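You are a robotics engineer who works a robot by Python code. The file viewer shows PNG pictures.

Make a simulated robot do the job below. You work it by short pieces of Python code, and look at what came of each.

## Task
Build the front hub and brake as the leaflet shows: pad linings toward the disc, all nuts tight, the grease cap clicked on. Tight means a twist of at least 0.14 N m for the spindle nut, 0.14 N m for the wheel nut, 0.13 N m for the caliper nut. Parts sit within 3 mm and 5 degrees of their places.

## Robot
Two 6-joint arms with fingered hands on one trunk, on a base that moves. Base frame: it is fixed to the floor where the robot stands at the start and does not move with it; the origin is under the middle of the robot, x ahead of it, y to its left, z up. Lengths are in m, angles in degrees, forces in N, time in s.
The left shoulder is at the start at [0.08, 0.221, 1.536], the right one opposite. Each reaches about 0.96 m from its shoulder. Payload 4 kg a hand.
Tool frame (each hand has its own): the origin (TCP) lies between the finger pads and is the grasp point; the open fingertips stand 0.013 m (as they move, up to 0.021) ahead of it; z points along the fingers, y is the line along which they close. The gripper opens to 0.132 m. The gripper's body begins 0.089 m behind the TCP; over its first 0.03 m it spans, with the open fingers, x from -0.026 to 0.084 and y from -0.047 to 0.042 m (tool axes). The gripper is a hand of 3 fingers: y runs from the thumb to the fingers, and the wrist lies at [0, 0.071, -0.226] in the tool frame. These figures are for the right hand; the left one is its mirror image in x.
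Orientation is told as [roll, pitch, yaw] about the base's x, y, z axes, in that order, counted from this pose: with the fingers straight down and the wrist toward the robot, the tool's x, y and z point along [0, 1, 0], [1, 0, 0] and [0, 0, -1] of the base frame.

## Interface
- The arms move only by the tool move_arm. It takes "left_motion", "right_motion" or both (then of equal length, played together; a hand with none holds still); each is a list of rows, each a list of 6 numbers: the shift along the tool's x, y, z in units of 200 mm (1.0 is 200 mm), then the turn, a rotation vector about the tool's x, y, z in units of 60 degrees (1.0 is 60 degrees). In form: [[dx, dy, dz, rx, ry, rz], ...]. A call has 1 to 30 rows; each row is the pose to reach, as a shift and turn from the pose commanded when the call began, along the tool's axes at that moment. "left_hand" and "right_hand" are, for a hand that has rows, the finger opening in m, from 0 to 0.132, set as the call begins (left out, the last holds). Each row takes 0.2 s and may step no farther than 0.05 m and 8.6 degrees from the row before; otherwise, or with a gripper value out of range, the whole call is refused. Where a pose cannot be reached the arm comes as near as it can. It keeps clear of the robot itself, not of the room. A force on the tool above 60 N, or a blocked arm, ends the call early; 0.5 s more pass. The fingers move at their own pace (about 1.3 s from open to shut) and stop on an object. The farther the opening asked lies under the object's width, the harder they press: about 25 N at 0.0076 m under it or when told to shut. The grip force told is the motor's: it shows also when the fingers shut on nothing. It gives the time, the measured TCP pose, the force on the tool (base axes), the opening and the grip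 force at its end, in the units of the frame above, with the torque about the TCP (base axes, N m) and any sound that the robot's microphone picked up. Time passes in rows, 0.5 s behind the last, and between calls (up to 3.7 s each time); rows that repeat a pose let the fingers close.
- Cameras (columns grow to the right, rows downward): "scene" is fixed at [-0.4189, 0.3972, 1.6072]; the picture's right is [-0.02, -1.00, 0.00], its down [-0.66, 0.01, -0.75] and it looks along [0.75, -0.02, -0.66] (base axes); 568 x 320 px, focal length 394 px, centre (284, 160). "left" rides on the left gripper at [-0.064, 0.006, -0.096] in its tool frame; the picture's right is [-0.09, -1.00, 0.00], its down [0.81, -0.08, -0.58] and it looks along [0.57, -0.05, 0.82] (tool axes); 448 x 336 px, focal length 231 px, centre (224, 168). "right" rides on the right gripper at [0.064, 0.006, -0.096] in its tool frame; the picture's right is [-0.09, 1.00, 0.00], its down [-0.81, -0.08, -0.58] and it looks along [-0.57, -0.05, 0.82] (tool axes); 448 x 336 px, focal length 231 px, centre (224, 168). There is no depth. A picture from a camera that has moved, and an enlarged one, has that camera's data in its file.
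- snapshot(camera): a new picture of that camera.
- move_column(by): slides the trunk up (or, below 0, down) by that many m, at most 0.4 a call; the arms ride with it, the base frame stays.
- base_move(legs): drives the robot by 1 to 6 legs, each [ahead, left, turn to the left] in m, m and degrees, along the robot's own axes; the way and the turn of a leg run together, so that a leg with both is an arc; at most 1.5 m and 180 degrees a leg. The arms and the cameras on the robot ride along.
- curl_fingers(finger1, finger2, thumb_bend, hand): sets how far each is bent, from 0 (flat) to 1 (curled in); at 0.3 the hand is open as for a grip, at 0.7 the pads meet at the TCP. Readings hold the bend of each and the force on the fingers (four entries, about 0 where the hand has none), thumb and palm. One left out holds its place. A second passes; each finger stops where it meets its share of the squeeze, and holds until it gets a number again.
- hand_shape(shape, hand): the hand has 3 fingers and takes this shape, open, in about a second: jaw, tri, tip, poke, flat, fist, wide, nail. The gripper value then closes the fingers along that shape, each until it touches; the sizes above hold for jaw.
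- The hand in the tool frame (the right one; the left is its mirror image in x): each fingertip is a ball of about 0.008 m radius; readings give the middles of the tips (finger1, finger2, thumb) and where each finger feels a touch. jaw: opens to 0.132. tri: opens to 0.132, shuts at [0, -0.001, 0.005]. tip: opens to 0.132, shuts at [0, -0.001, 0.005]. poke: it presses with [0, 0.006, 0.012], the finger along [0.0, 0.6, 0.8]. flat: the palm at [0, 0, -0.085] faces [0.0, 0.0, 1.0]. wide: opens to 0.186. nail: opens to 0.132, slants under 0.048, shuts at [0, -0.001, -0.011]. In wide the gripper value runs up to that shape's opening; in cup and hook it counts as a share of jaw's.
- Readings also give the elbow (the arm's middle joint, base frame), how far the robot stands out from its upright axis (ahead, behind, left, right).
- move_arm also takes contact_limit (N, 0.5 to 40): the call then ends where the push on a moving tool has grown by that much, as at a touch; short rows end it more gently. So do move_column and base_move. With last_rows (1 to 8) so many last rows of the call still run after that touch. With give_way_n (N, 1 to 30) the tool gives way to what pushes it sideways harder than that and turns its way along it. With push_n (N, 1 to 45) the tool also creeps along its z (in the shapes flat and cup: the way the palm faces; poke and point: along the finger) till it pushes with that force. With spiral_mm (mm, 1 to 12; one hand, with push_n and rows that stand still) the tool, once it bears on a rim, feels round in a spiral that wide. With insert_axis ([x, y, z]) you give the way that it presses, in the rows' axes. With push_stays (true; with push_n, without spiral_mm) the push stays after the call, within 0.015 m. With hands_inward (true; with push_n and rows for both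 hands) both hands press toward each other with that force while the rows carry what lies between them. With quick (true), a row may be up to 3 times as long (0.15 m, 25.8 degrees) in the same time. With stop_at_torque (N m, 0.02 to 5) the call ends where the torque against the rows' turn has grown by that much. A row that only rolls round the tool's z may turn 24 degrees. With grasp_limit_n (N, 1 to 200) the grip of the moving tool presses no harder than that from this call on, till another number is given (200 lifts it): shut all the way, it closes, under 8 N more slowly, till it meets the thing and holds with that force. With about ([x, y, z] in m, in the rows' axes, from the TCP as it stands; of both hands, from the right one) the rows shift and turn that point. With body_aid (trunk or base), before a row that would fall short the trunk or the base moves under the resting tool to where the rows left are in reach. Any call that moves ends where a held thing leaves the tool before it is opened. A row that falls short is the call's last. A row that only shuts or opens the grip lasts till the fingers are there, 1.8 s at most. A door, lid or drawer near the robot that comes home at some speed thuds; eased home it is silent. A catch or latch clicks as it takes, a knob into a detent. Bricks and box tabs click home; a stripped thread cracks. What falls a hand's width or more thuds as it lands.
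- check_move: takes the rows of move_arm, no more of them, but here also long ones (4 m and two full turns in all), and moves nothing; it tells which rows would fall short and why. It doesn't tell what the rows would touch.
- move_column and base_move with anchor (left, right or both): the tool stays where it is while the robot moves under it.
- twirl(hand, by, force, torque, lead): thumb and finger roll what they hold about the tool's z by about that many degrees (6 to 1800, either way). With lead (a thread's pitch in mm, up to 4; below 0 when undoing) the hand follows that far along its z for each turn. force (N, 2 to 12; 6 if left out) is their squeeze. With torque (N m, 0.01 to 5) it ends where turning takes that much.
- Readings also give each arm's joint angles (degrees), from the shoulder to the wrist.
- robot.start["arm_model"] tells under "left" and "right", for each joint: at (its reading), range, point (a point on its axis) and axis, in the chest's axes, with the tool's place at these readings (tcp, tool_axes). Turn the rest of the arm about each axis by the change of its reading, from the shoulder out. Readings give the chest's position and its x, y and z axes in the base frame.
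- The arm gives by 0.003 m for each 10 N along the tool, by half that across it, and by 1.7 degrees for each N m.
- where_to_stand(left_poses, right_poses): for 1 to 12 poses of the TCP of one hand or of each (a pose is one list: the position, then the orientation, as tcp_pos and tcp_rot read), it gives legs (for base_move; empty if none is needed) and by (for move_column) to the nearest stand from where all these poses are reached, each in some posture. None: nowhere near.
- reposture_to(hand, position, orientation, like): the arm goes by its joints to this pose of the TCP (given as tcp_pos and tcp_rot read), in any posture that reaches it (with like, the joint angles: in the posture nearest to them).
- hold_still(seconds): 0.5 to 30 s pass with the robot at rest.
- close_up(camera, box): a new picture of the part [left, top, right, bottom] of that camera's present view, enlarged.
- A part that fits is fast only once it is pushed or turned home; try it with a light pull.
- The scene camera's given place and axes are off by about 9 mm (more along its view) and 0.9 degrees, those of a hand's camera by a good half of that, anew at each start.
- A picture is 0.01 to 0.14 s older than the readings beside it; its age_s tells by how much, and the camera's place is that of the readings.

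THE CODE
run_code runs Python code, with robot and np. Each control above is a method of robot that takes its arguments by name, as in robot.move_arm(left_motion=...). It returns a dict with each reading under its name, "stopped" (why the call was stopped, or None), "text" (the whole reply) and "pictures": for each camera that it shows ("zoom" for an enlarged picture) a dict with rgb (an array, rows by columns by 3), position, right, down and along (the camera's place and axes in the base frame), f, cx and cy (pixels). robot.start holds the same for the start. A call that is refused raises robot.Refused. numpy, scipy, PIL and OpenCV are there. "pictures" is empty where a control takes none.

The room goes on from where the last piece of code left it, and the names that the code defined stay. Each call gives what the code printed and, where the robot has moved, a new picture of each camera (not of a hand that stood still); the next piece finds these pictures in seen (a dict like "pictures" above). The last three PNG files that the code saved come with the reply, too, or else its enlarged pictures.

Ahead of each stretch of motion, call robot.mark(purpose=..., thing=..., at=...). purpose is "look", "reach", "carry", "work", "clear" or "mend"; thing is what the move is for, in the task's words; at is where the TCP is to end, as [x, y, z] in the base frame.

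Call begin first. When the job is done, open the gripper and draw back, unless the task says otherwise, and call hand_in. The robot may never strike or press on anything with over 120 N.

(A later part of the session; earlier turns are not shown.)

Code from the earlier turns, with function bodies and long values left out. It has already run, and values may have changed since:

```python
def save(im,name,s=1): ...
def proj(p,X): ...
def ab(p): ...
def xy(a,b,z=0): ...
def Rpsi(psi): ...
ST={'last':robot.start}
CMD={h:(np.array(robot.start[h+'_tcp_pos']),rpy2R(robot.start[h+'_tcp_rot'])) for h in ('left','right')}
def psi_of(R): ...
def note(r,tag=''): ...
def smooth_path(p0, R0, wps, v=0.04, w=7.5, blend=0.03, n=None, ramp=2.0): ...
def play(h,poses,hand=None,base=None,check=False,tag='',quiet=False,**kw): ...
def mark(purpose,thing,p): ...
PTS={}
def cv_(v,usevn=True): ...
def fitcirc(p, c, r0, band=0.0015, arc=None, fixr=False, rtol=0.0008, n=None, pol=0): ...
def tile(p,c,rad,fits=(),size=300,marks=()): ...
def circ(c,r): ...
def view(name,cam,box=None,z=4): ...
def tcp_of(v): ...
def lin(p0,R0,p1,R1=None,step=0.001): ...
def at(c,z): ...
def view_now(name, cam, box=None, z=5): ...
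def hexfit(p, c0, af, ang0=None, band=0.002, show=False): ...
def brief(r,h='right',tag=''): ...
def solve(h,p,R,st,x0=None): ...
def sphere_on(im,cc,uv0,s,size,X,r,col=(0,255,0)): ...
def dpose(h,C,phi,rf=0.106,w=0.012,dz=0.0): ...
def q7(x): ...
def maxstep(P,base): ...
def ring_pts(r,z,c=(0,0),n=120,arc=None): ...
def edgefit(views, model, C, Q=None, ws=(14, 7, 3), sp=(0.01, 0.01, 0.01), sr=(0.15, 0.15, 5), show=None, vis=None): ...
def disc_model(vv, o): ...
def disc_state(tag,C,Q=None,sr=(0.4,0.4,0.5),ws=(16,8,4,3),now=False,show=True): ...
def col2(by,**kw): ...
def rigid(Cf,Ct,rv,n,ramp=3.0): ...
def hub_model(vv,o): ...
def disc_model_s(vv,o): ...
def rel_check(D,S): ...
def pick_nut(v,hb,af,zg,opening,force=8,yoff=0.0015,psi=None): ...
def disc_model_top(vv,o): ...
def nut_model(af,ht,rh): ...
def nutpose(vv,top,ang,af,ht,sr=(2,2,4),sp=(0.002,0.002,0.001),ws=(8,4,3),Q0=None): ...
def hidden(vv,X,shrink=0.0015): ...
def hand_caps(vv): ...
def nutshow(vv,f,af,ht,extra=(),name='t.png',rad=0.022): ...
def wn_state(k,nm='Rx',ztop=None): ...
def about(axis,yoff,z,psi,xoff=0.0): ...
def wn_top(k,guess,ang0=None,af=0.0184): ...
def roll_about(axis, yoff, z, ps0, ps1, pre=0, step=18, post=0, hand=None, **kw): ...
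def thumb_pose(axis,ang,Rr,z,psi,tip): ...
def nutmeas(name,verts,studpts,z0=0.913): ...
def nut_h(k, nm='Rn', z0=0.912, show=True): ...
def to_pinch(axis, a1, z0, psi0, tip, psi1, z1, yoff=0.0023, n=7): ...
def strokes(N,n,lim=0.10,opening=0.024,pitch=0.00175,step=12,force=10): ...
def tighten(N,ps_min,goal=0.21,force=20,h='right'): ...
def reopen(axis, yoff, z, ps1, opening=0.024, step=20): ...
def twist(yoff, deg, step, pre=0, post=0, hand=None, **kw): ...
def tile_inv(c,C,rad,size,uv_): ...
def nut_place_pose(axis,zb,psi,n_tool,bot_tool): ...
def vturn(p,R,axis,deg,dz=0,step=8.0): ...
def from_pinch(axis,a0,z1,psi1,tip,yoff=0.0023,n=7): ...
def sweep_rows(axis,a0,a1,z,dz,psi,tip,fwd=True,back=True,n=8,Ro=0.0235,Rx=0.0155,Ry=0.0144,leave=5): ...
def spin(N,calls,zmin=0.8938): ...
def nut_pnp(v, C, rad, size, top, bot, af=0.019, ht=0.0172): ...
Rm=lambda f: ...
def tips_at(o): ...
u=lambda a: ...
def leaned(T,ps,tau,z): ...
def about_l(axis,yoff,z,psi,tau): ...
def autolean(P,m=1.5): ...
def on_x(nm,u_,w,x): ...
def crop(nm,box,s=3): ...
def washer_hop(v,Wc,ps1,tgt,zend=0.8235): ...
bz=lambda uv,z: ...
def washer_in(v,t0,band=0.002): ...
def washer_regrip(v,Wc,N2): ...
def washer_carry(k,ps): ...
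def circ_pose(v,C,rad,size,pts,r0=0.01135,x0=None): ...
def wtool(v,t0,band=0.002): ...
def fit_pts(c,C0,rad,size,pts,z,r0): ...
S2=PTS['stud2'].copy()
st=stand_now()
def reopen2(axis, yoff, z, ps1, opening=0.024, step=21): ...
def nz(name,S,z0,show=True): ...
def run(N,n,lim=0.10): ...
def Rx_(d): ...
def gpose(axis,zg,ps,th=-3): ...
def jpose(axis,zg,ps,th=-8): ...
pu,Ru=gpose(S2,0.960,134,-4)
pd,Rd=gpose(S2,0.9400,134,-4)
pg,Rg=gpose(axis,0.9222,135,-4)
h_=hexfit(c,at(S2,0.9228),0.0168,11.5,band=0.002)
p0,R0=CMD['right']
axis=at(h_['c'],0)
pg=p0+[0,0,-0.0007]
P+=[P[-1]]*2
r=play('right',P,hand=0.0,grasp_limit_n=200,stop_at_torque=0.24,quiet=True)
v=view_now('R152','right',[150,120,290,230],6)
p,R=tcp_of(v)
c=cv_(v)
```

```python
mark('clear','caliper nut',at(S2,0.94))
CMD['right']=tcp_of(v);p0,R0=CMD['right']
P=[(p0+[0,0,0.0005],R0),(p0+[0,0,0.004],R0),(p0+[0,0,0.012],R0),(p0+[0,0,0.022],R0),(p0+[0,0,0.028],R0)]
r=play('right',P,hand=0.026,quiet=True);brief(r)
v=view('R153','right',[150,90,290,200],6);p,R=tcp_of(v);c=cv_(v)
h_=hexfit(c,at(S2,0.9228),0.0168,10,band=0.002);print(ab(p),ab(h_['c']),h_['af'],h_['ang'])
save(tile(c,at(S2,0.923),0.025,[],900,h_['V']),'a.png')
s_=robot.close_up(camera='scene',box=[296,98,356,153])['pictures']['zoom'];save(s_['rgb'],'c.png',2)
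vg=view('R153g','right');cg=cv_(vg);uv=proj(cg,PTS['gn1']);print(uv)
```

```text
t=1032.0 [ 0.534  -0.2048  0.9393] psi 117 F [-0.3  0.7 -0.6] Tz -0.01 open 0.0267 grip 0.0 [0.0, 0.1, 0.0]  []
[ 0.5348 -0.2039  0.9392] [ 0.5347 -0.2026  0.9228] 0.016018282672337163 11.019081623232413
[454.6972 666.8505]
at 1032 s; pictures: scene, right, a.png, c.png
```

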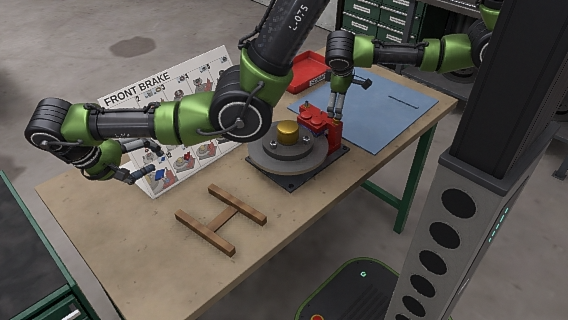

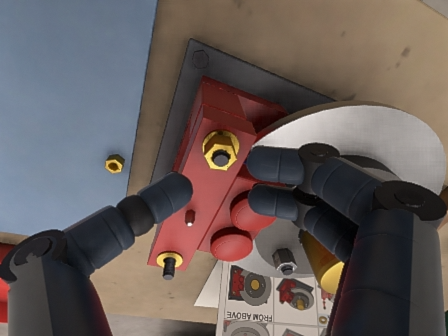

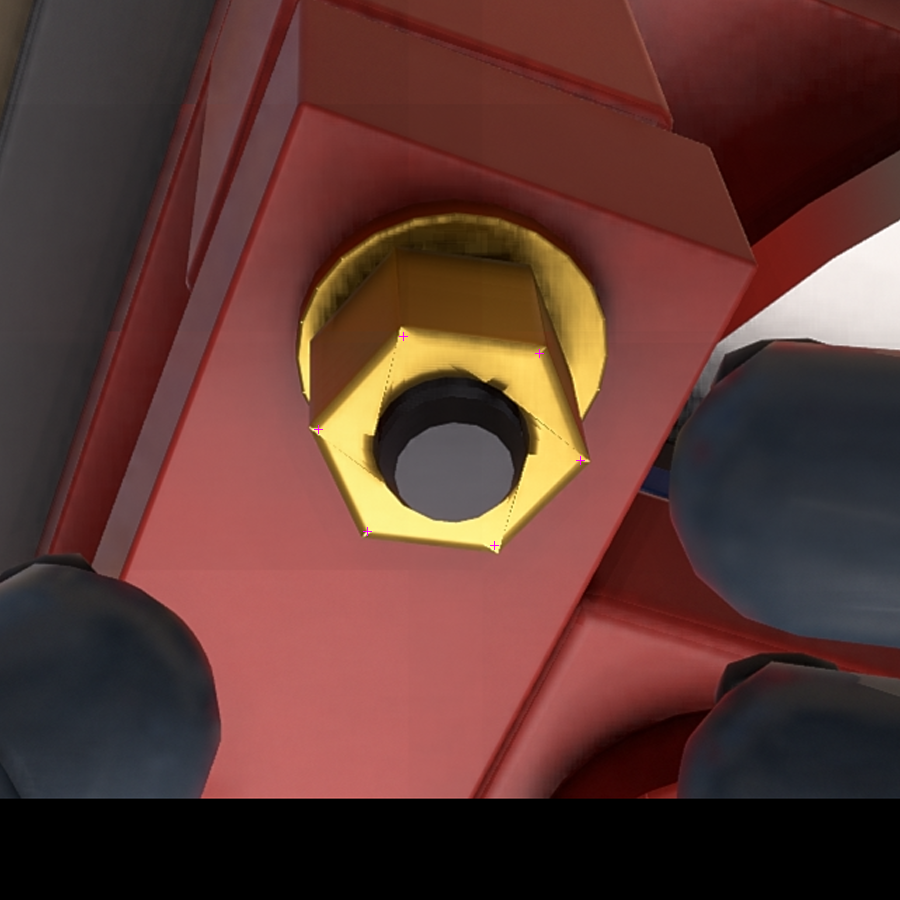

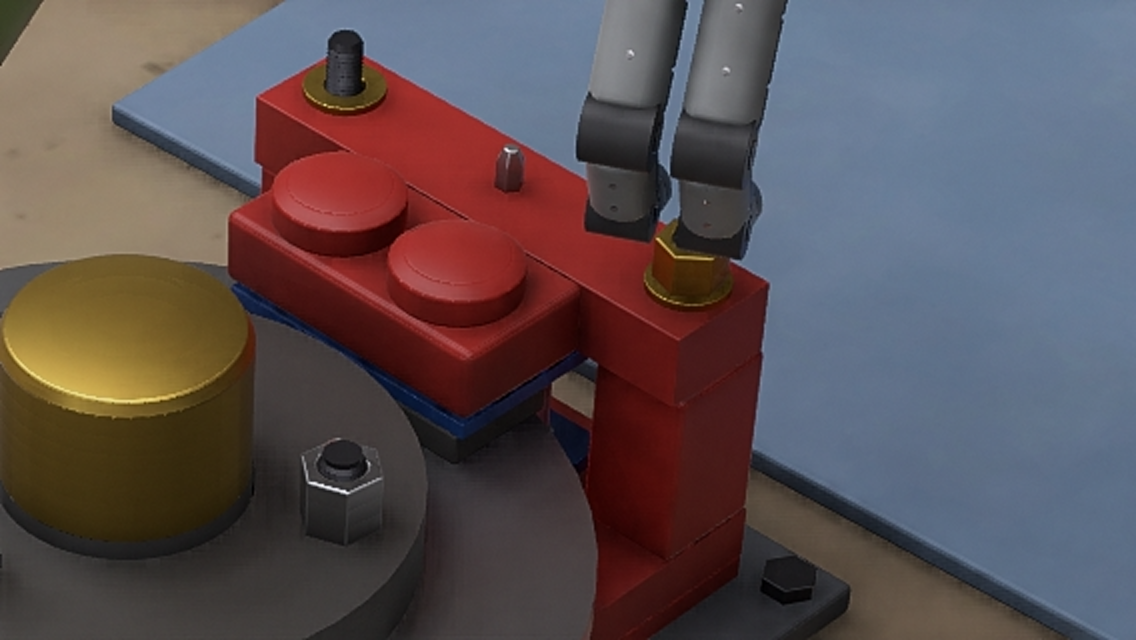

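```python
hg=hexfit(cg,PTS['gn1'],0.0167,28.6,band=0.002);print(ab(hg['c']),hg['ang'],hg['af'])
G1=PTS['gn1'].copy()
mark('reach','caliper nut',at(G1,0.807))
CMD['right']=tcp_of(v);p0,R0=CMD['right']
ph,Rh=about(G1,0.0025,0.838,148.6)
P=smooth_path(p0,R0,[(xy(0.56,-0.265,0.947),Rpsi(132)),(xy(0.63,-0.292,0.92),Rh),(at(ph,0.87),Rh),(ph,Rh)],v=0.03,blend=0.02)
for q,R_ in P: print(ab(q).round(4),round(psi_of(R_)))
play('right',P,check=True);
```

```text
[ 0.6427 -0.2811  0.8194] 28.719978688203007 0.01640221103384097
[ 0.5375 -0.2106  0.9401] 119
[ 0.5457 -0.2305  0.9426] 124
[ 0.5578 -0.2558  0.945 ] 130
[ 0.5778 -0.2719  0.9401] 136
[ 0.6032 -0.2816  0.9304] 142
[ 0.6257 -0.2889  0.9177] 147
[ 0.6377 -0.287   0.8943] 149
[ 0.6439 -0.283   0.8667] 149
[ 0.6451 -0.2823  0.8452] 149
[ 0.6451 -0.2823  0.838 ] 149
10 rows: every row is in reach
right fingertips at the last pose, as now bent (base frame): [[0.644, 0.224, 0.847], [0.639, 0.248, 0.846], [0.684, 0.245, 0.848]]
at 1032 s; pictures: scene
```

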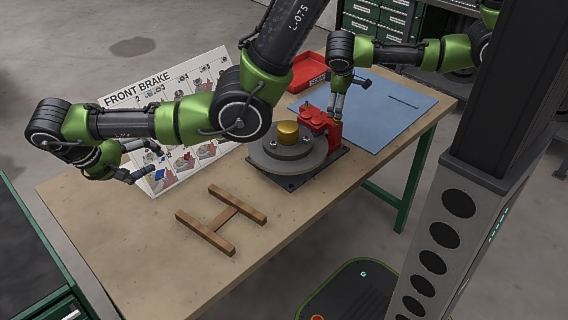

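```python
r=play('right',P,hand=0.026,quiet=True);brief(r)
v=view('R154','right',[160,90,290,200],6);p,R=tcp_of(v);c=cv_(v)
hb=hexfit(c,G1,0.0167,28.6,band=0.0025);print(ab(p),ab(hb['c']),hb['ang'],hb['af'],'in tool',(R.T@(hb['c']-p)*1000).round(1))
save(tile(c,hb['c'],0.03,[],700,hb['V']),'a.png')
```

```text
t=1034.5 [ 0.6469 -0.2809  0.8351] psi 149 F [ 0.4  0.2 -0.5] Tz -0.02 open 0.0267 grip 0.0 [0.0, 0.0, 0.0]  []
[ 0.6471 -0.2807  0.8355] [ 0.6439 -0.2812  0.8194] 28.409928835576068 0.01586325910167815 in tool [ 2.1  2.4 16.1]
at 1035 s; pictures: scene, right, a.png
```

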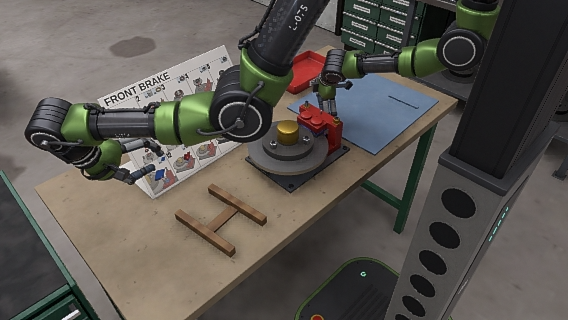

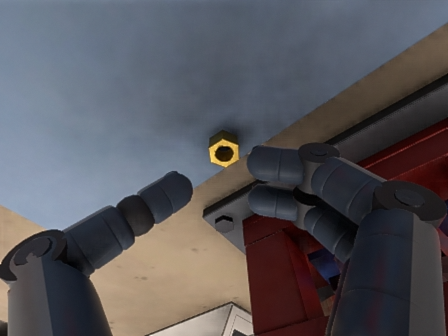

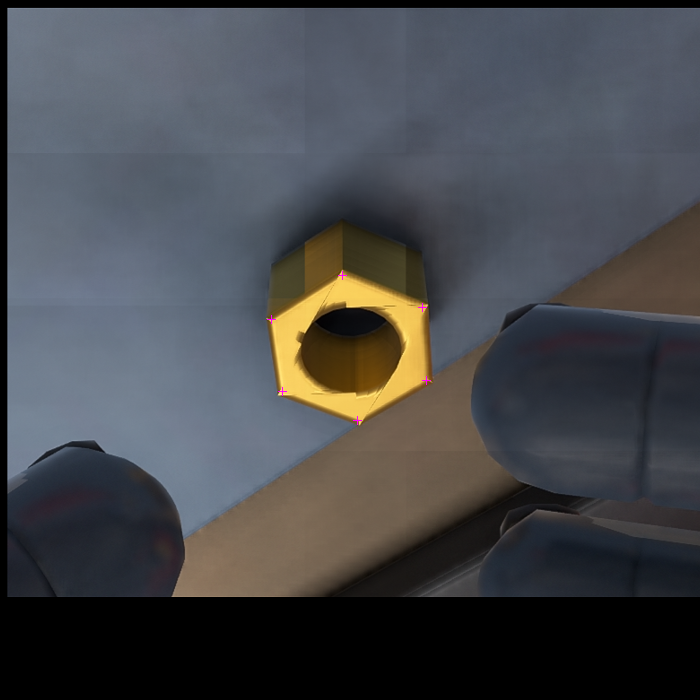

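```python
v,h_,nt=pick_nut(v,hb,0.0167,0.8068,0.026,force=8,yoff=0.002)
r=ST['last'];brief(r);print(nt,r['right_fingertips'],r['right_touch'])
```

```text
t=1035.7 [ 0.6462 -0.2833  0.8063] psi 148 F [0.7 0.4 0.4] Tz -0.07 open 0.0267 grip 0.0 [0.0, 0.0, 0.1]  []
t=1037.6 right ab [ 0.6459 -0.2834  0.8062] psi 148.4 tilt [ 0.22 -0.02] F [-0.3 -0.9  0.6] T [ 0.021 -0.007  0.   ] open 0.0093 grip 5.3
   tips [[0.012, 0.0096, -0.0111], [-0.0129, 0.0141, -0.0102], [0.0006, -0.0131, -0.0131]] ff [4.1, 3.9, 0.0, 0.0, 5.7, 0.0] q [-13.7, -3.5, 0.0, 69.4, -41.8, -43.4, -109.3]
   >> right_touch: [[0.0061, 0.0049, -0.0083], [-0.0057, 0.0094, -0.0088], [-0.0004, -0.0072, -0.0116]]
nut in tool [ -2.66   1.8  -12.31] by width [ -3.67   1.71 -11.16] ang rel 4.7 af 16.48 score 1.16
 t=1037.6 [ 0.6459 -0.2834  0.8062] psi 148 F [-0.3 -0.9  0.6] Tz 0.00 open 0.0093 grip 5.3 [4.1, 3.9, 5.7]  []
[-0.0027  0.0018 -0.0123] [[0.012, 0.0096, -0.0111], [-0.0129, 0.0141, -0.0102], [0.0006, -0.0131, -0.0131]] [[0.0061, 0.0049, -0.0083], [-0.0057, 0.0094, -0.0088], [-0.0004, -0.0072, -0.0116]]
at 1038 s; pictures: scene, right, t.png
```

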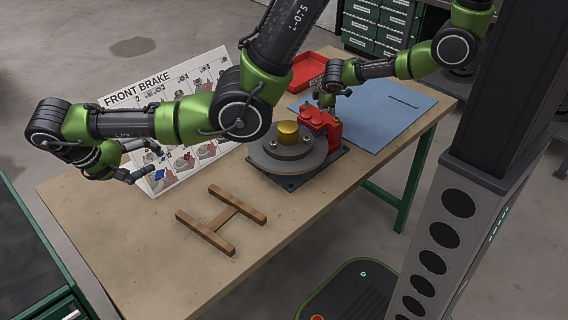

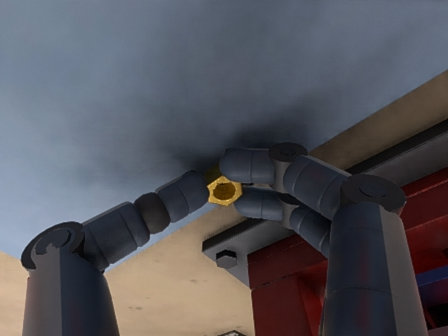

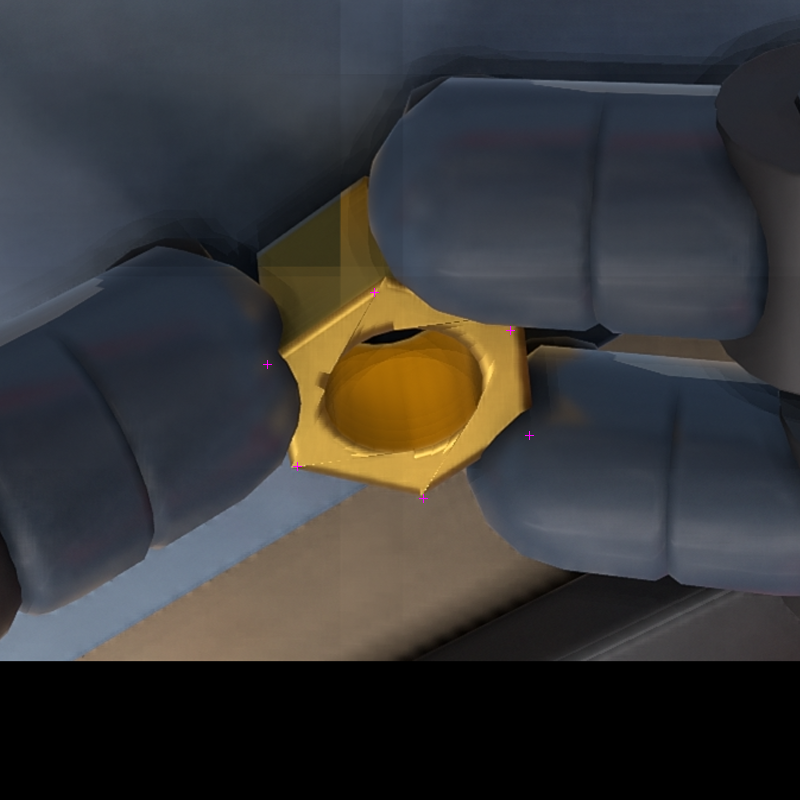

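```python
S1=PTS['stud1'].copy()
mark('carry','caliper nut',at(S1,0.932))
p0,R0=CMD['right']
r=play('right',smooth_path(p0,R0,[(p0+[0,0,0.02],R0)],v=0.008,ramp=1.5),quiet=True);brief(r)
v=view('R155','right',[150,120,290,230],6);p,R=tcp_of(v);c=cv_(v)
C0=p+R@nt;print(r['right_fingertips'],r['right_touch'])
save(tile(c,C0,0.014,[],1000),'a.png')
```

```text
t=1038.9 [ 0.6453 -0.2818  0.8276] psi 148 F [-0.6  0.3  0.3] Tz 0.00 open 0.0086 grip 5.9 [3.4, 3.3, 4.7]  []
[[0.012, 0.0097, -0.0105], [-0.0118, 0.0122, -0.011], [0.0001, -0.0138, -0.0121]] [[0.0054, 0.0053, -0.0092], [-0.0059, 0.0097, -0.0093], [0.0004, -0.0075, -0.0117]]
at 1039 s; pictures: scene, right, a.png
```

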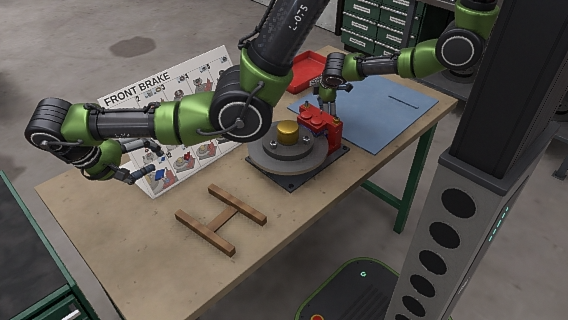

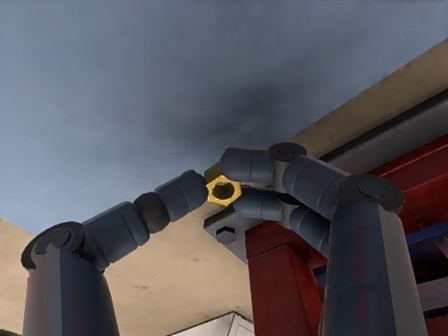

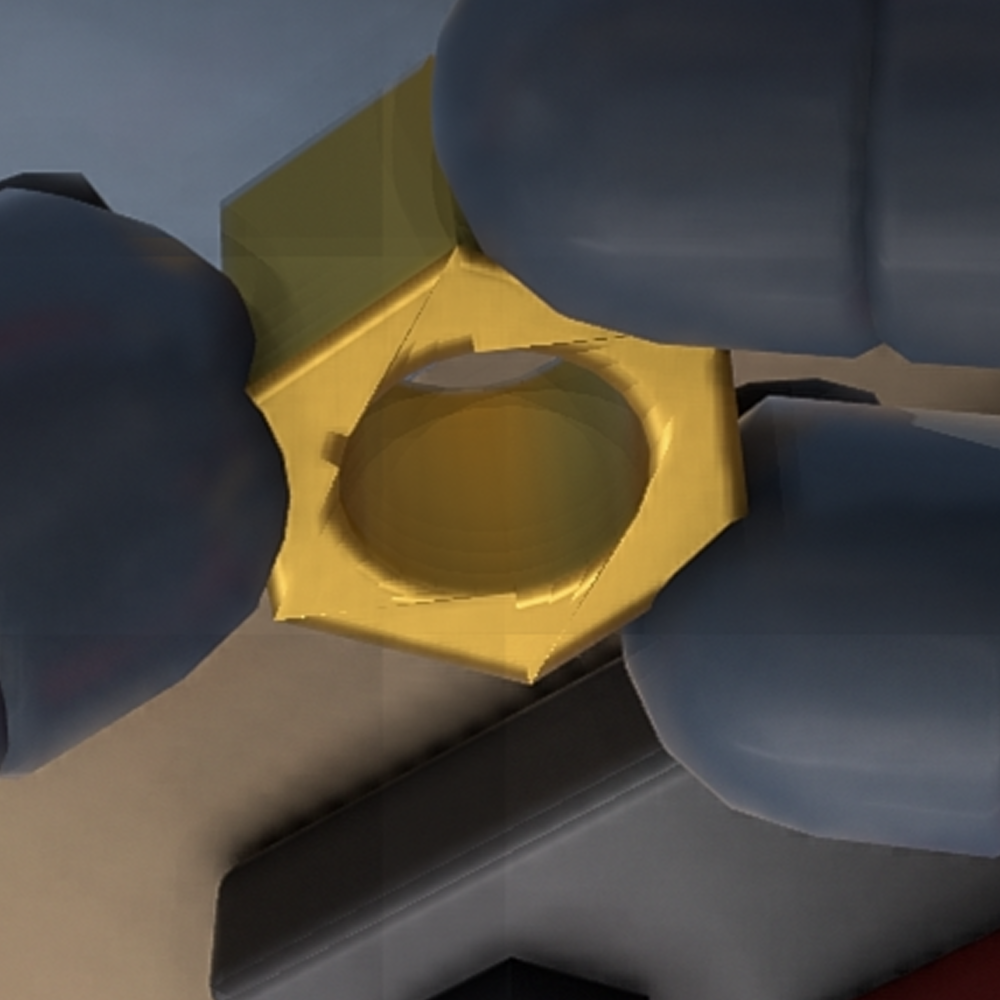

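```python
tt,nn=nut_pnp(v,C0,0.014,1000,{0:(458,246),2:(750,542),3:(532,686),4:(275,620)},{0:(433,54),5:(221,202)},af=0.0169,ht=0.0124)
bt=tt-nn*0.0124
CMD['right']=tcp_of(v);p0,R0=CMD['right']
ph,Rh=nut_place_pose(S1,0.934,183,nn,bt);print(ab(ph),ab(p0))
P=smooth_path(p0,R0,[(at(p0,0.905),R0),(at(p0*0.85+ph*0.15,0.955),Rpsi(160)),(at(ph,0.955),Rh),(ph,Rh)],v=0.025,blend=0.015)
for q,R_ in P: print(ab(q).round(4),round(psi_of(R_)))
play('right',P,check=True);print(solve('right',ph,Rh,st)[:2])
```

```text
top in tool [ -1.4   1.8 -12.5] bottom [-1.9  0.7 -0.2] lean in tool (x,y) deg [2.3 5.3] rms 0.67
[ 0.6581 -0.2043  0.9339] [ 0.6452 -0.2816  0.8275]
[ 0.6452 -0.2816  0.8332] 148
[ 0.6452 -0.2816  0.8504] 148
[ 0.6452 -0.2816  0.8733] 148
[ 0.6453 -0.2814  0.8962] 149
[ 0.6458 -0.2784  0.9187] 152
[ 0.6466 -0.2732  0.941 ] 157
[ 0.6484 -0.2623  0.954 ] 163
[ 0.6515 -0.2439  0.955 ] 169
[ 0.6547 -0.2248  0.955 ] 176
[ 0.6574 -0.2086  0.9516] -179
[ 0.6581 -0.2043  0.9396] -177
[ 0.6581 -0.2043  0.9339] -177
12 rows: every row is in reach
right fingertips at the last pose, as now bent (base frame): [[0.622, 0.29, 0.945], [0.601, 0.303, 0.945], [0.629, 0.315, 0.944]]
(array([ -20.3188,   -4.1791,   93.3102,  -13.7503,  -57.079 , -159.3551]), np.float64(12.64487104385077))
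at 1039 s; pictures: scene
```

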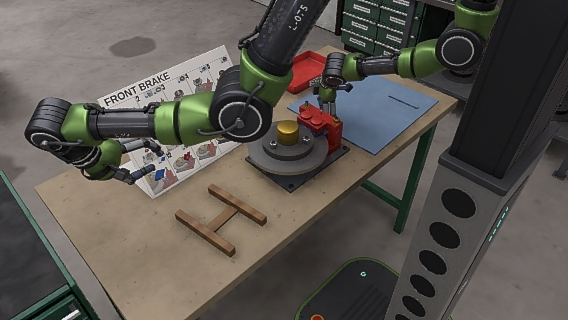

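```python
r=play('right',P,quiet=True);brief(r);print(r['right_joint angles'])
v=view('R156','right',[150,120,290,230],6);p,R=tcp_of(v);c=cv_(v)
print(ab(p),ab(p+R@bt),ab(R@nn))
C0=p+R@tt
save(tile(c,C0,0.014,[],1000),'a.png')
save(tile(c,at(S1,0.9114),0.016,[circ(at(S1,0.9267),0.0042),circ(at(S1,0.9114),0.005)],1000),'b.png')
vl=view('Lz','left',[100,2,150,52],6);save(np.rot90(vl['rgb']).copy(),'c.png',2)
```

```text
t=1042.3 [ 0.6582 -0.2067  0.9333] psi -177 F [ 0.  -1.4  0.3] Tz -0.04 open 0.0079 grip 5.6 [3.6, 3.4, 4.0]  []
[-20.1, -4.8, 0.0, 94.1, -13.5, -57.1, -159.8]
[ 0.6579 -0.2063  0.9333] [ 0.6572 -0.2045  0.9334] [0.0055 0.0009 1.    ]
at 1042 s; pictures: scene, right, a.png, b.png, c.png
```

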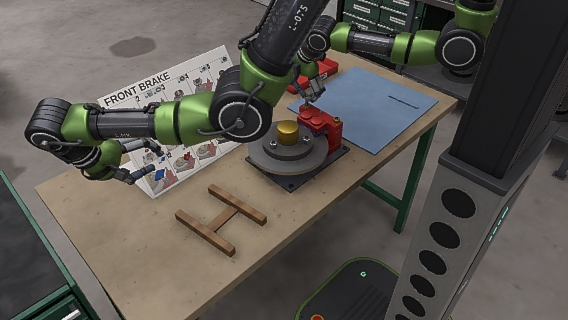

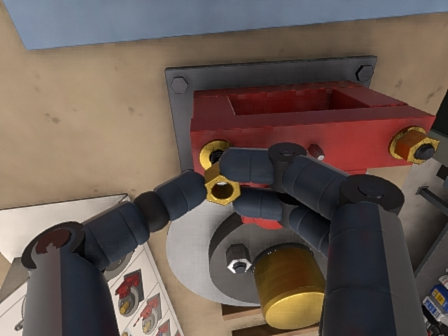

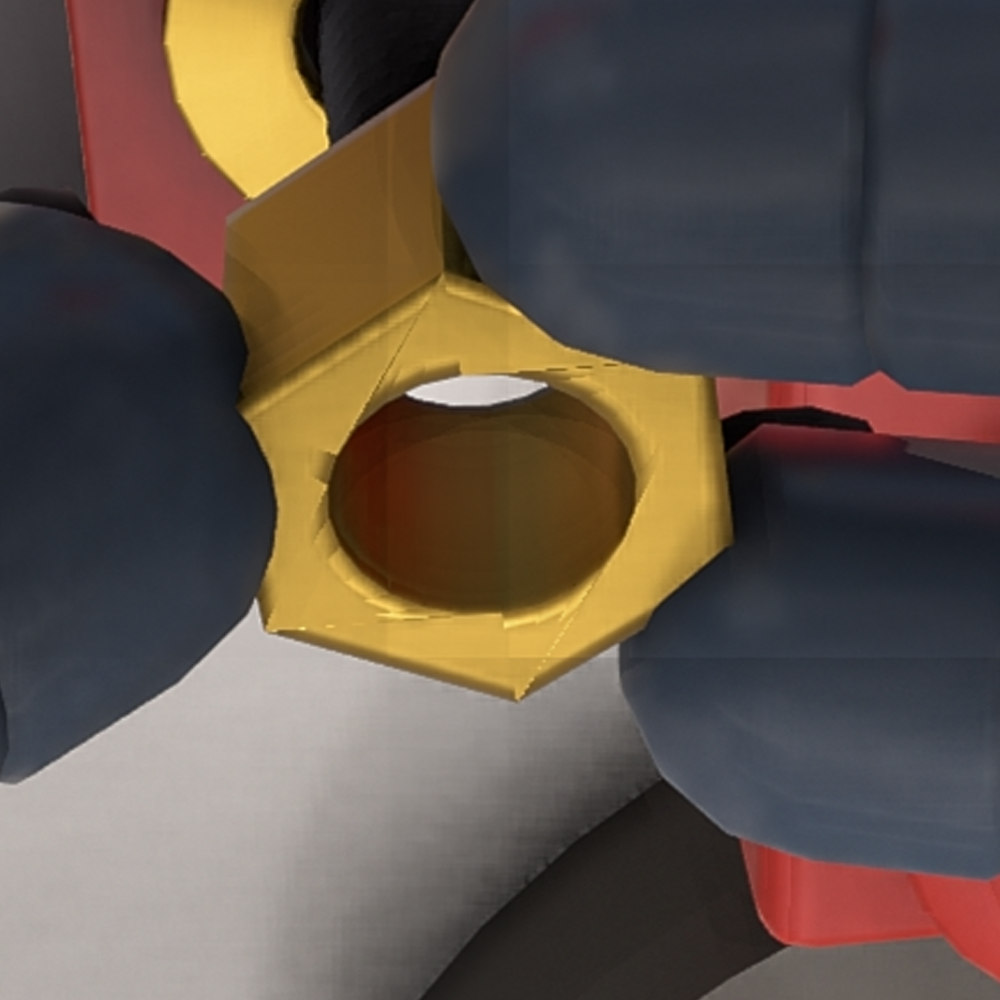

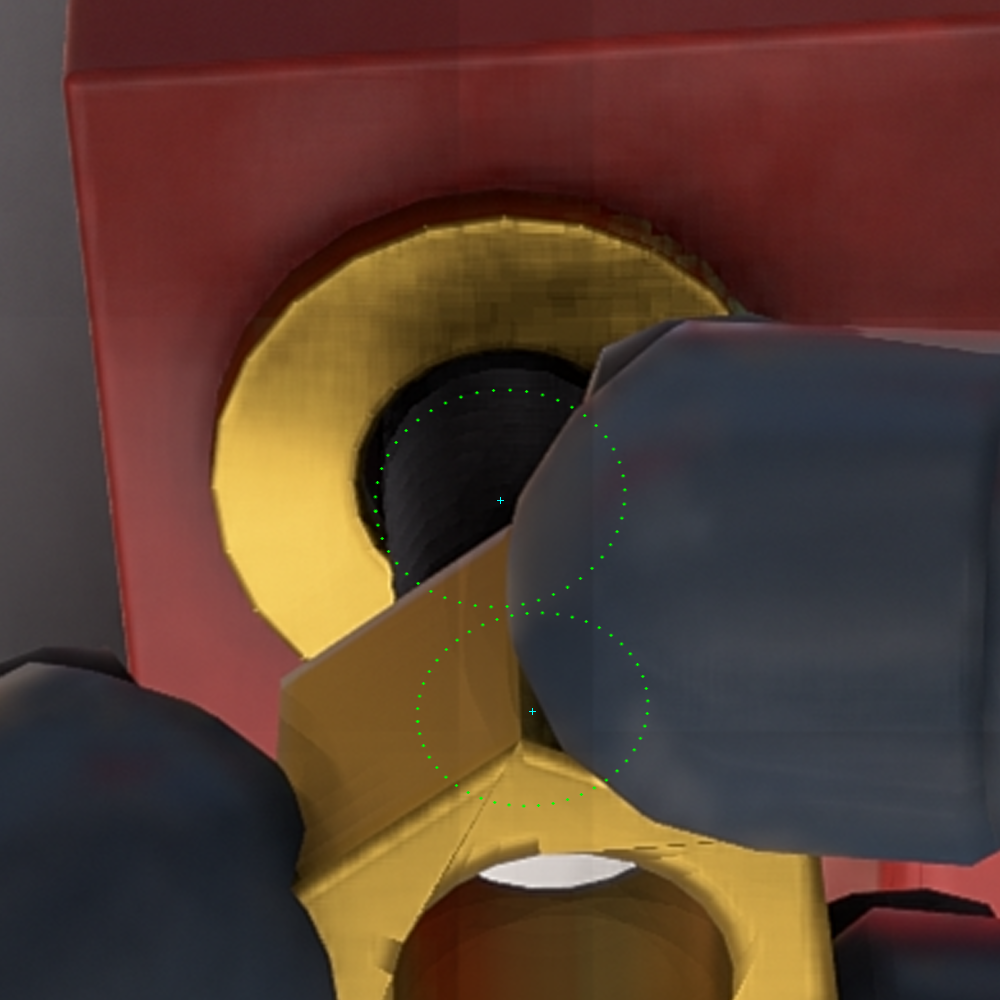

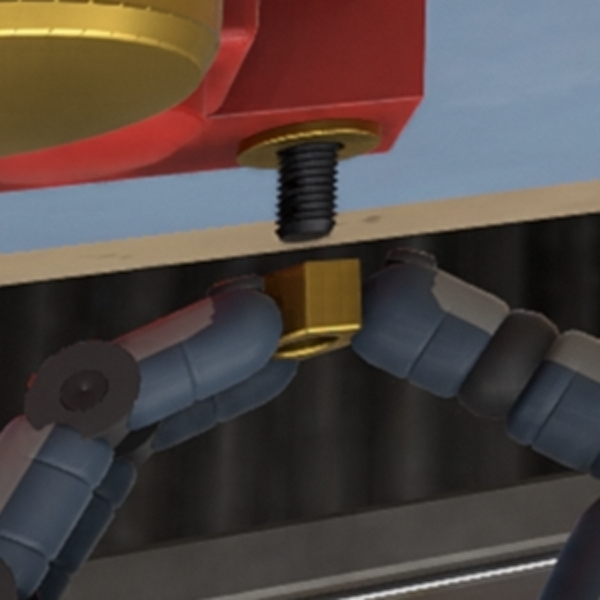

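```python
tt2,nn2=nut_pnp(v,C0,0.014,1000,{0:(443,271),2:(735,563),3:(519,703),4:(266,634)},{0:(438,76),5:(227,216)},af=0.0169,ht=0.0124)
AX=fit_pts(c,at(S1,0.9114),0.016,1000,[(384,490),(394,437),(420,401),(460,376),(505,367),(560,376)],0.9110,0.005)
fw=fitcirc(c,at(S1,0.9114)+xy(0,-0.001),0.01142,band=0.002,arc=[(psi_of(R)+135,70)],fixr=True)
bt2=tt2-nn2*0.0124
print('stud',ab(AX),'washer',ab(fw['c']),fw['rms'],'nut bottom',ab(p+R@bt2),'lean',np.degrees(ab(R@nn2)[:2]))
save(tile(c,at(S1,0.9114),0.016,[fw,circ(at(AX,0.9267),0.0042),circ(at(AX,0.911),0.005),circ(p+R@bt2,0.005)],1000),'b.png')
```

```text
top in tool [ -1.5   1.2 -12.1] bottom [-1.8  0.6  0.3] lean in tool (x,y) deg [1.7 2.7] rms 1.18
stud [ 0.657  -0.2032  0.911 ] washer [ 0.6572 -0.2034  0.9114] 0.5392840212908316 nut bottom [ 0.6572 -0.2045  0.9329] lean [2.8943 0.8142]
at 1042 s; pictures: b.png
```

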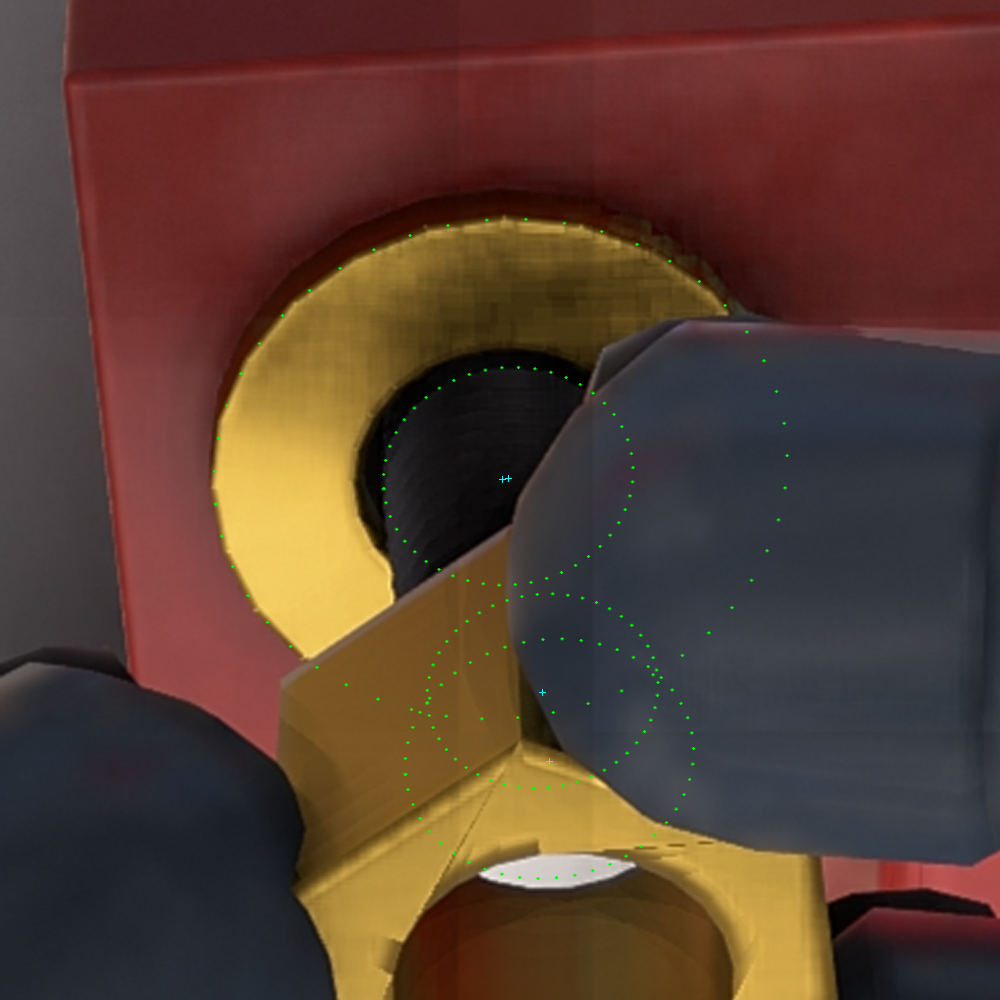

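```python
tt,nn=tt2,nn2*0.75+nn*0.25;nn/=np.linalg.norm(nn);bt=bt2
DW=AX-fw['c'];DW[2]=0
CMD['right']=tcp_of(v);p0,R0=CMD['right']
ph,Rh=nut_place_pose(AX,0.9300,183,nn,bt)
r=play('right',[(at(ph,ph[2]+0.0015),Rh),(ph,Rh)],quiet=True);brief(r)
v=view('R157','right',[150,120,290,230],6);p,R=tcp_of(v);c=cv_(v)
fw2=fitcirc(c,at(AX,0.9114),0.01142,band=0.0025,arc=[(psi_of(R)+135,65)],fixr=True)
AXv=fw2['c']+DW
print('stud',ab(AXv),fw2['rms'],'nut bottom',ab(p+R@bt),'lean',np.degrees(ab(R@nn)[:2]))
C0=p+R@tt
save(tile(c,C0,0.014,[],1000),'a.png')
save(tile(c,at(S1,0.9114),0.016,[fw2,circ(at(AXv,0.9267),0.0042),circ(at(AXv,0.911),0.005),circ(p+R@bt,0.005)],1000),'b.png')
vl=view('Lz','left',[100,2,150,52],6);save(np.rot90(vl['rgb'],-1).copy(),'c.png',2)
```

```text
t=1043.2 [ 0.658  -0.2047  0.9291] psi -177 F [0.  0.  0.2] Tz 0.02 open 0.0079 grip 6.0 [3.5, 3.4, 4.1]  []
stud [ 0.657  -0.2029  0.9114] 0.5985860323690649 nut bottom [ 0.6566 -0.2026  0.9302] lean [-0.129  0.125]
at 1043 s; pictures: scene, a.png, b.png, c.png
```

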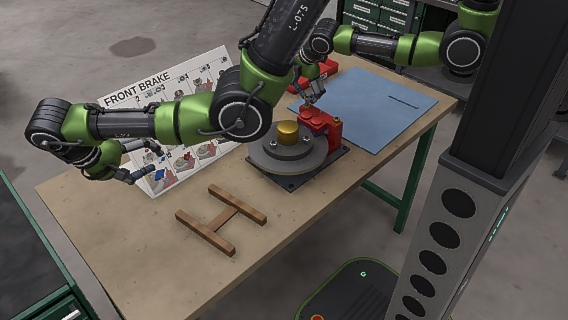

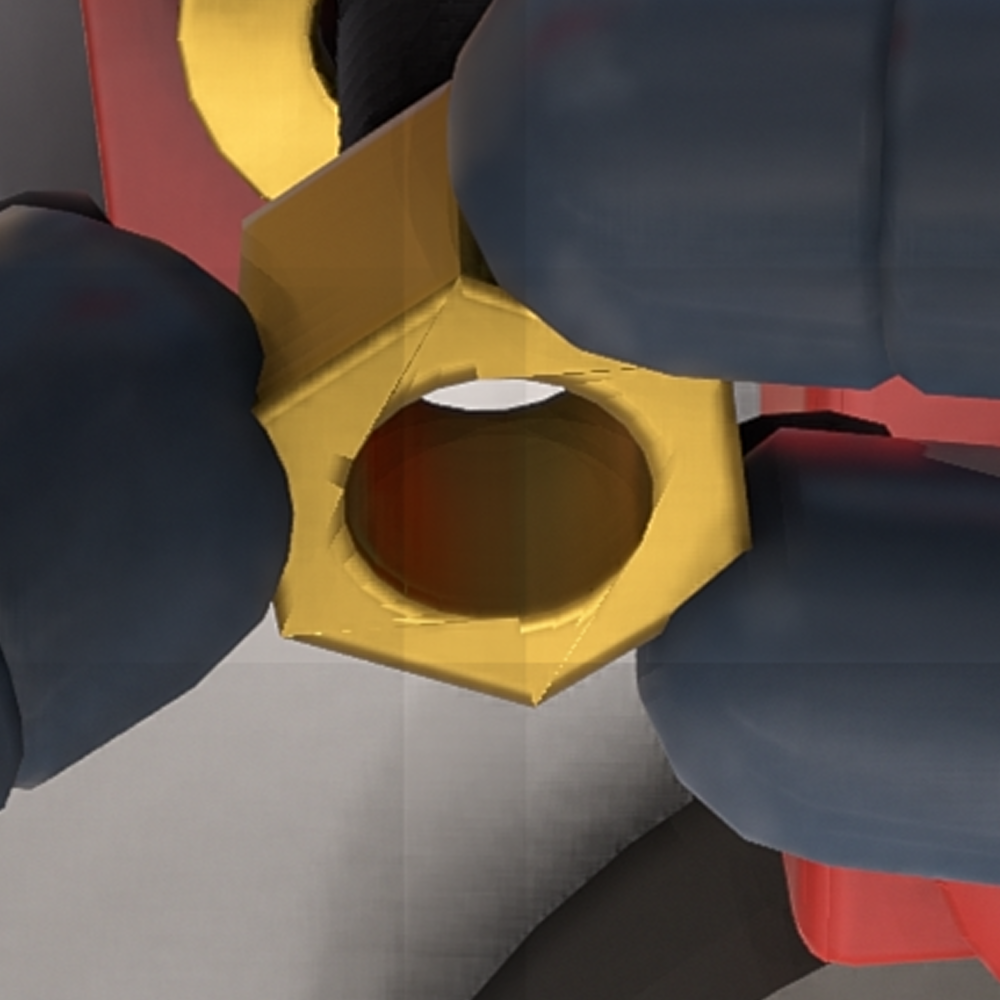

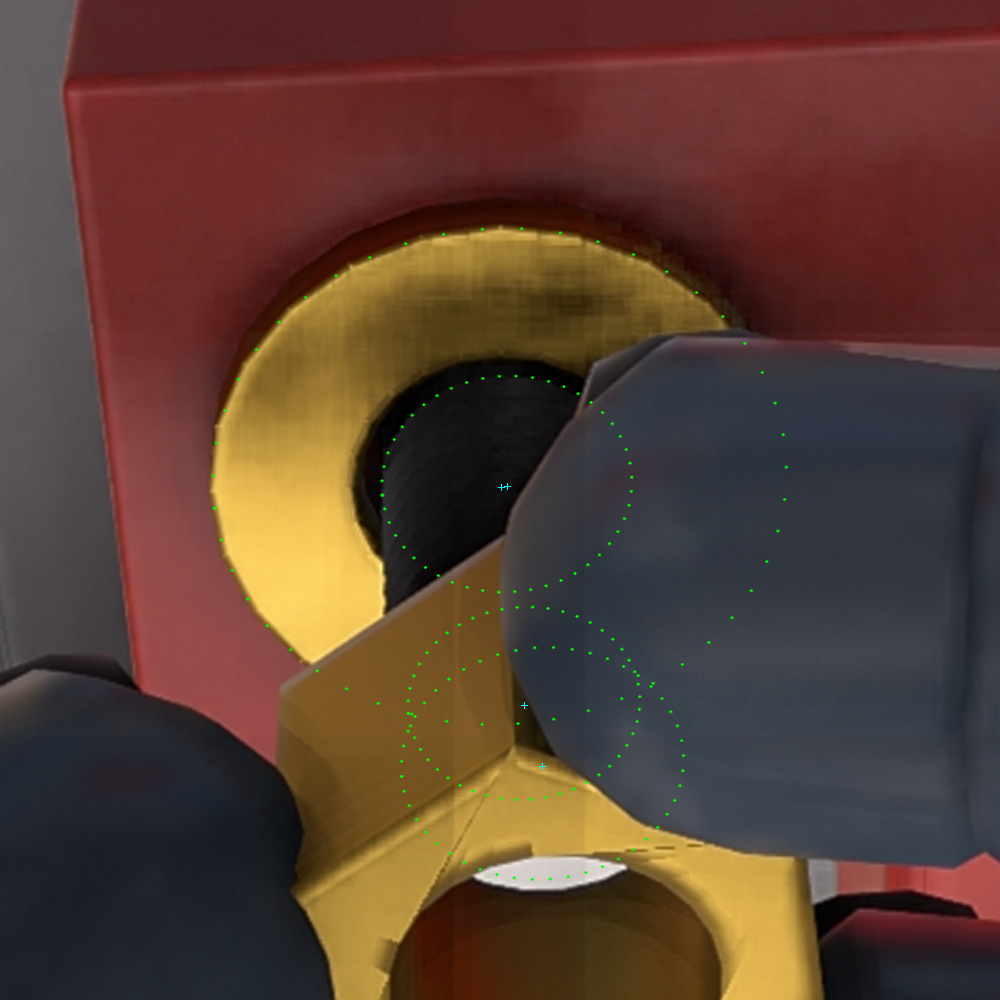

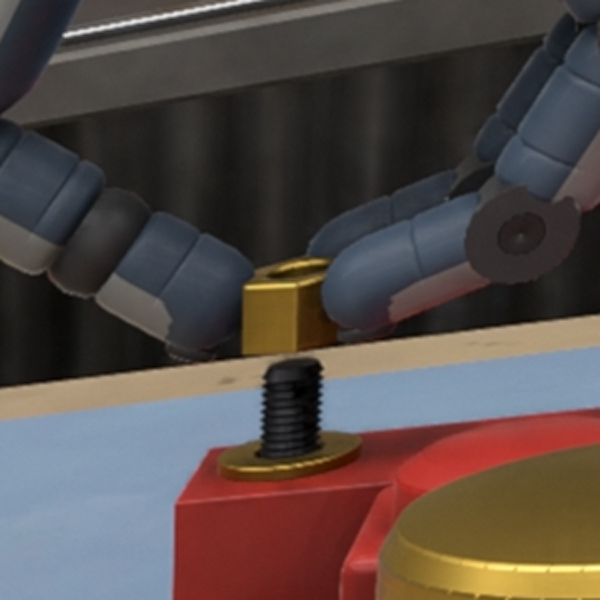

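```python
CMD['right']=tcp_of(v);p0,R0=CMD['right']
d=at(AXv,0)-at(p0+R0@bt,0)+xy(0.0001,-0.0002);print(ab(d))
pa=p0+d+[0,0,-0.001];pb=pa+[0,0,-0.0132]
r=play('right',[(pa,R0)]+lin(pa,R0,pb,step=0.001),quiet=True,contact_limit=2.5);brief(r)
v=view_now('R158','right',[150,120,290,230],6);p,R=tcp_of(v);c=cv_(v)
print(ab(p),ab(p+R@bt),ab(R@nn))
save(tile(c,p+R@tt,0.022,[circ(at(S1,0.9267),0.0042)],900,[p+R@tt]),'a.png')
vl=view('Lz','left',[100,2,150,52],6);save(np.rot90(vl['rgb'],-1).copy(),'c.png',2)
```

```text
[ 0.0006 -0.0005  0.    ]
 t=1045.9 [ 0.6582 -0.2049  0.922 ] psi -177 F [-0.4  0.7 -0.3] Tz 0.02 open 0.0087 grip 7.0 [3.9, 4.4, 5.0] stopped in row 11 (right hand): the force on the tool changed by as much as was asked; the commanded pose now lies on the row's line, as far along as the tool got []
[ 0.6592 -0.2049  0.9226] [ 0.6585 -0.2031  0.9222] [-0.0035  0.0013  1.    ]
at 1046 s; pictures: scene, right, a.png, c.png
```

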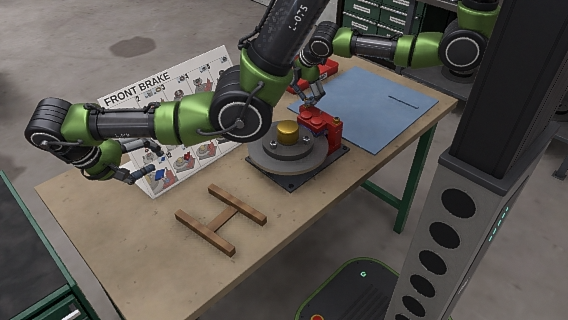

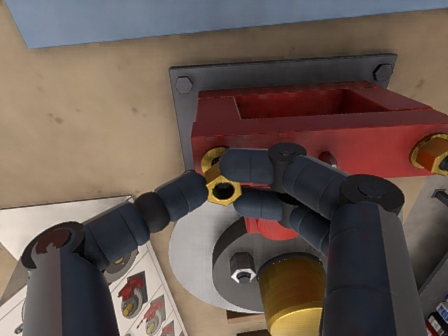

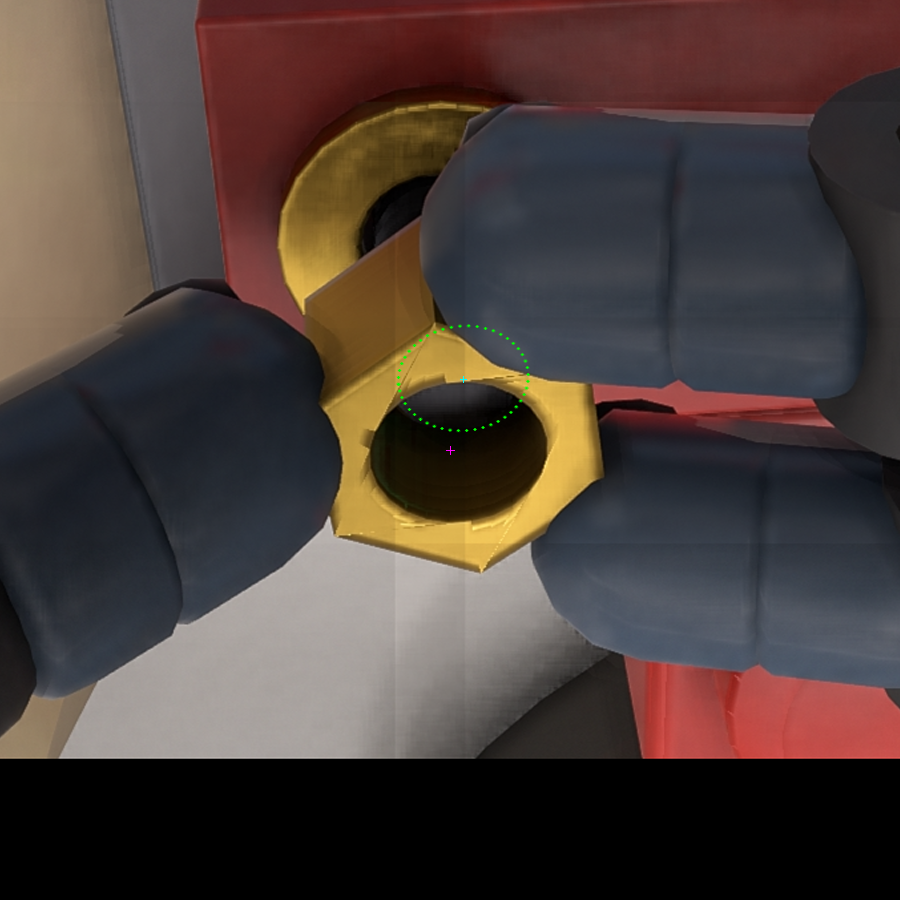

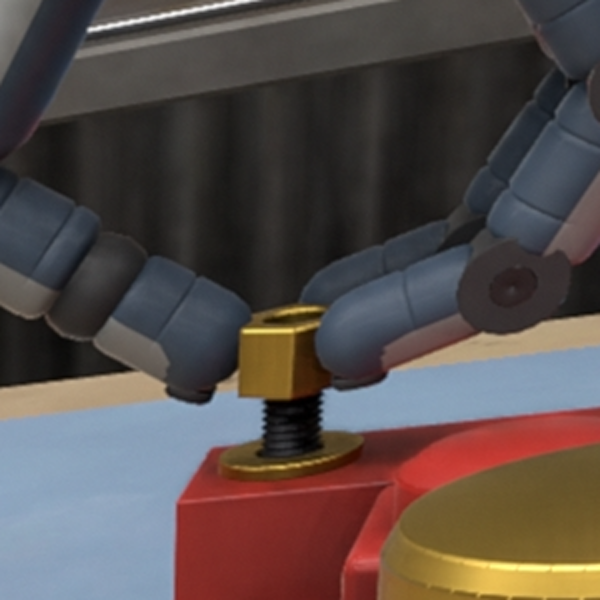

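```python
CMD['right']=tcp_of(v);p0,R0=CMD['right']
pa=p0+xy(-0.0007,0.0002,-0.0005);pb=pa+[0,0,-0.0058]
r=play('right',[(pa,R0)]+lin(pa,R0,pb,step=0.001),quiet=True,contact_limit=3.0);brief(r)
v=view_now('R159','right',[150,120,290,230],6);p,R=tcp_of(v);c=cv_(v)
print(ab(p),ab(p+R@bt),ab(R@nn))
save(tile(c,p+R@tt,0.022,[circ(at(S1,0.9267),0.0042)],900,[p+R@tt]),'a.png')
vl=view('Lz','left',[100,2,150,52],6);save(np.rot90(vl['rgb'],-1).copy(),'c.png',2)
```

```text
t=1048.2 [ 0.657  -0.2059  0.9168] psi -177 F [ 1.6  2.9 -2.1] Tz 0.00 open 0.0083 grip 6.1 [3.1, 5.4, 6.0] stopped in row 7 (right hand): the force on the tool changed by as much as was asked; the commanded pose now lies on the row's line, as far along as the tool got []
[ 0.658  -0.204   0.9181] [ 0.6573 -0.2022  0.9177] [-0.0012  0.0048  1.    ]
at 1048 s; pictures: scene, right, a.png, c.png
```

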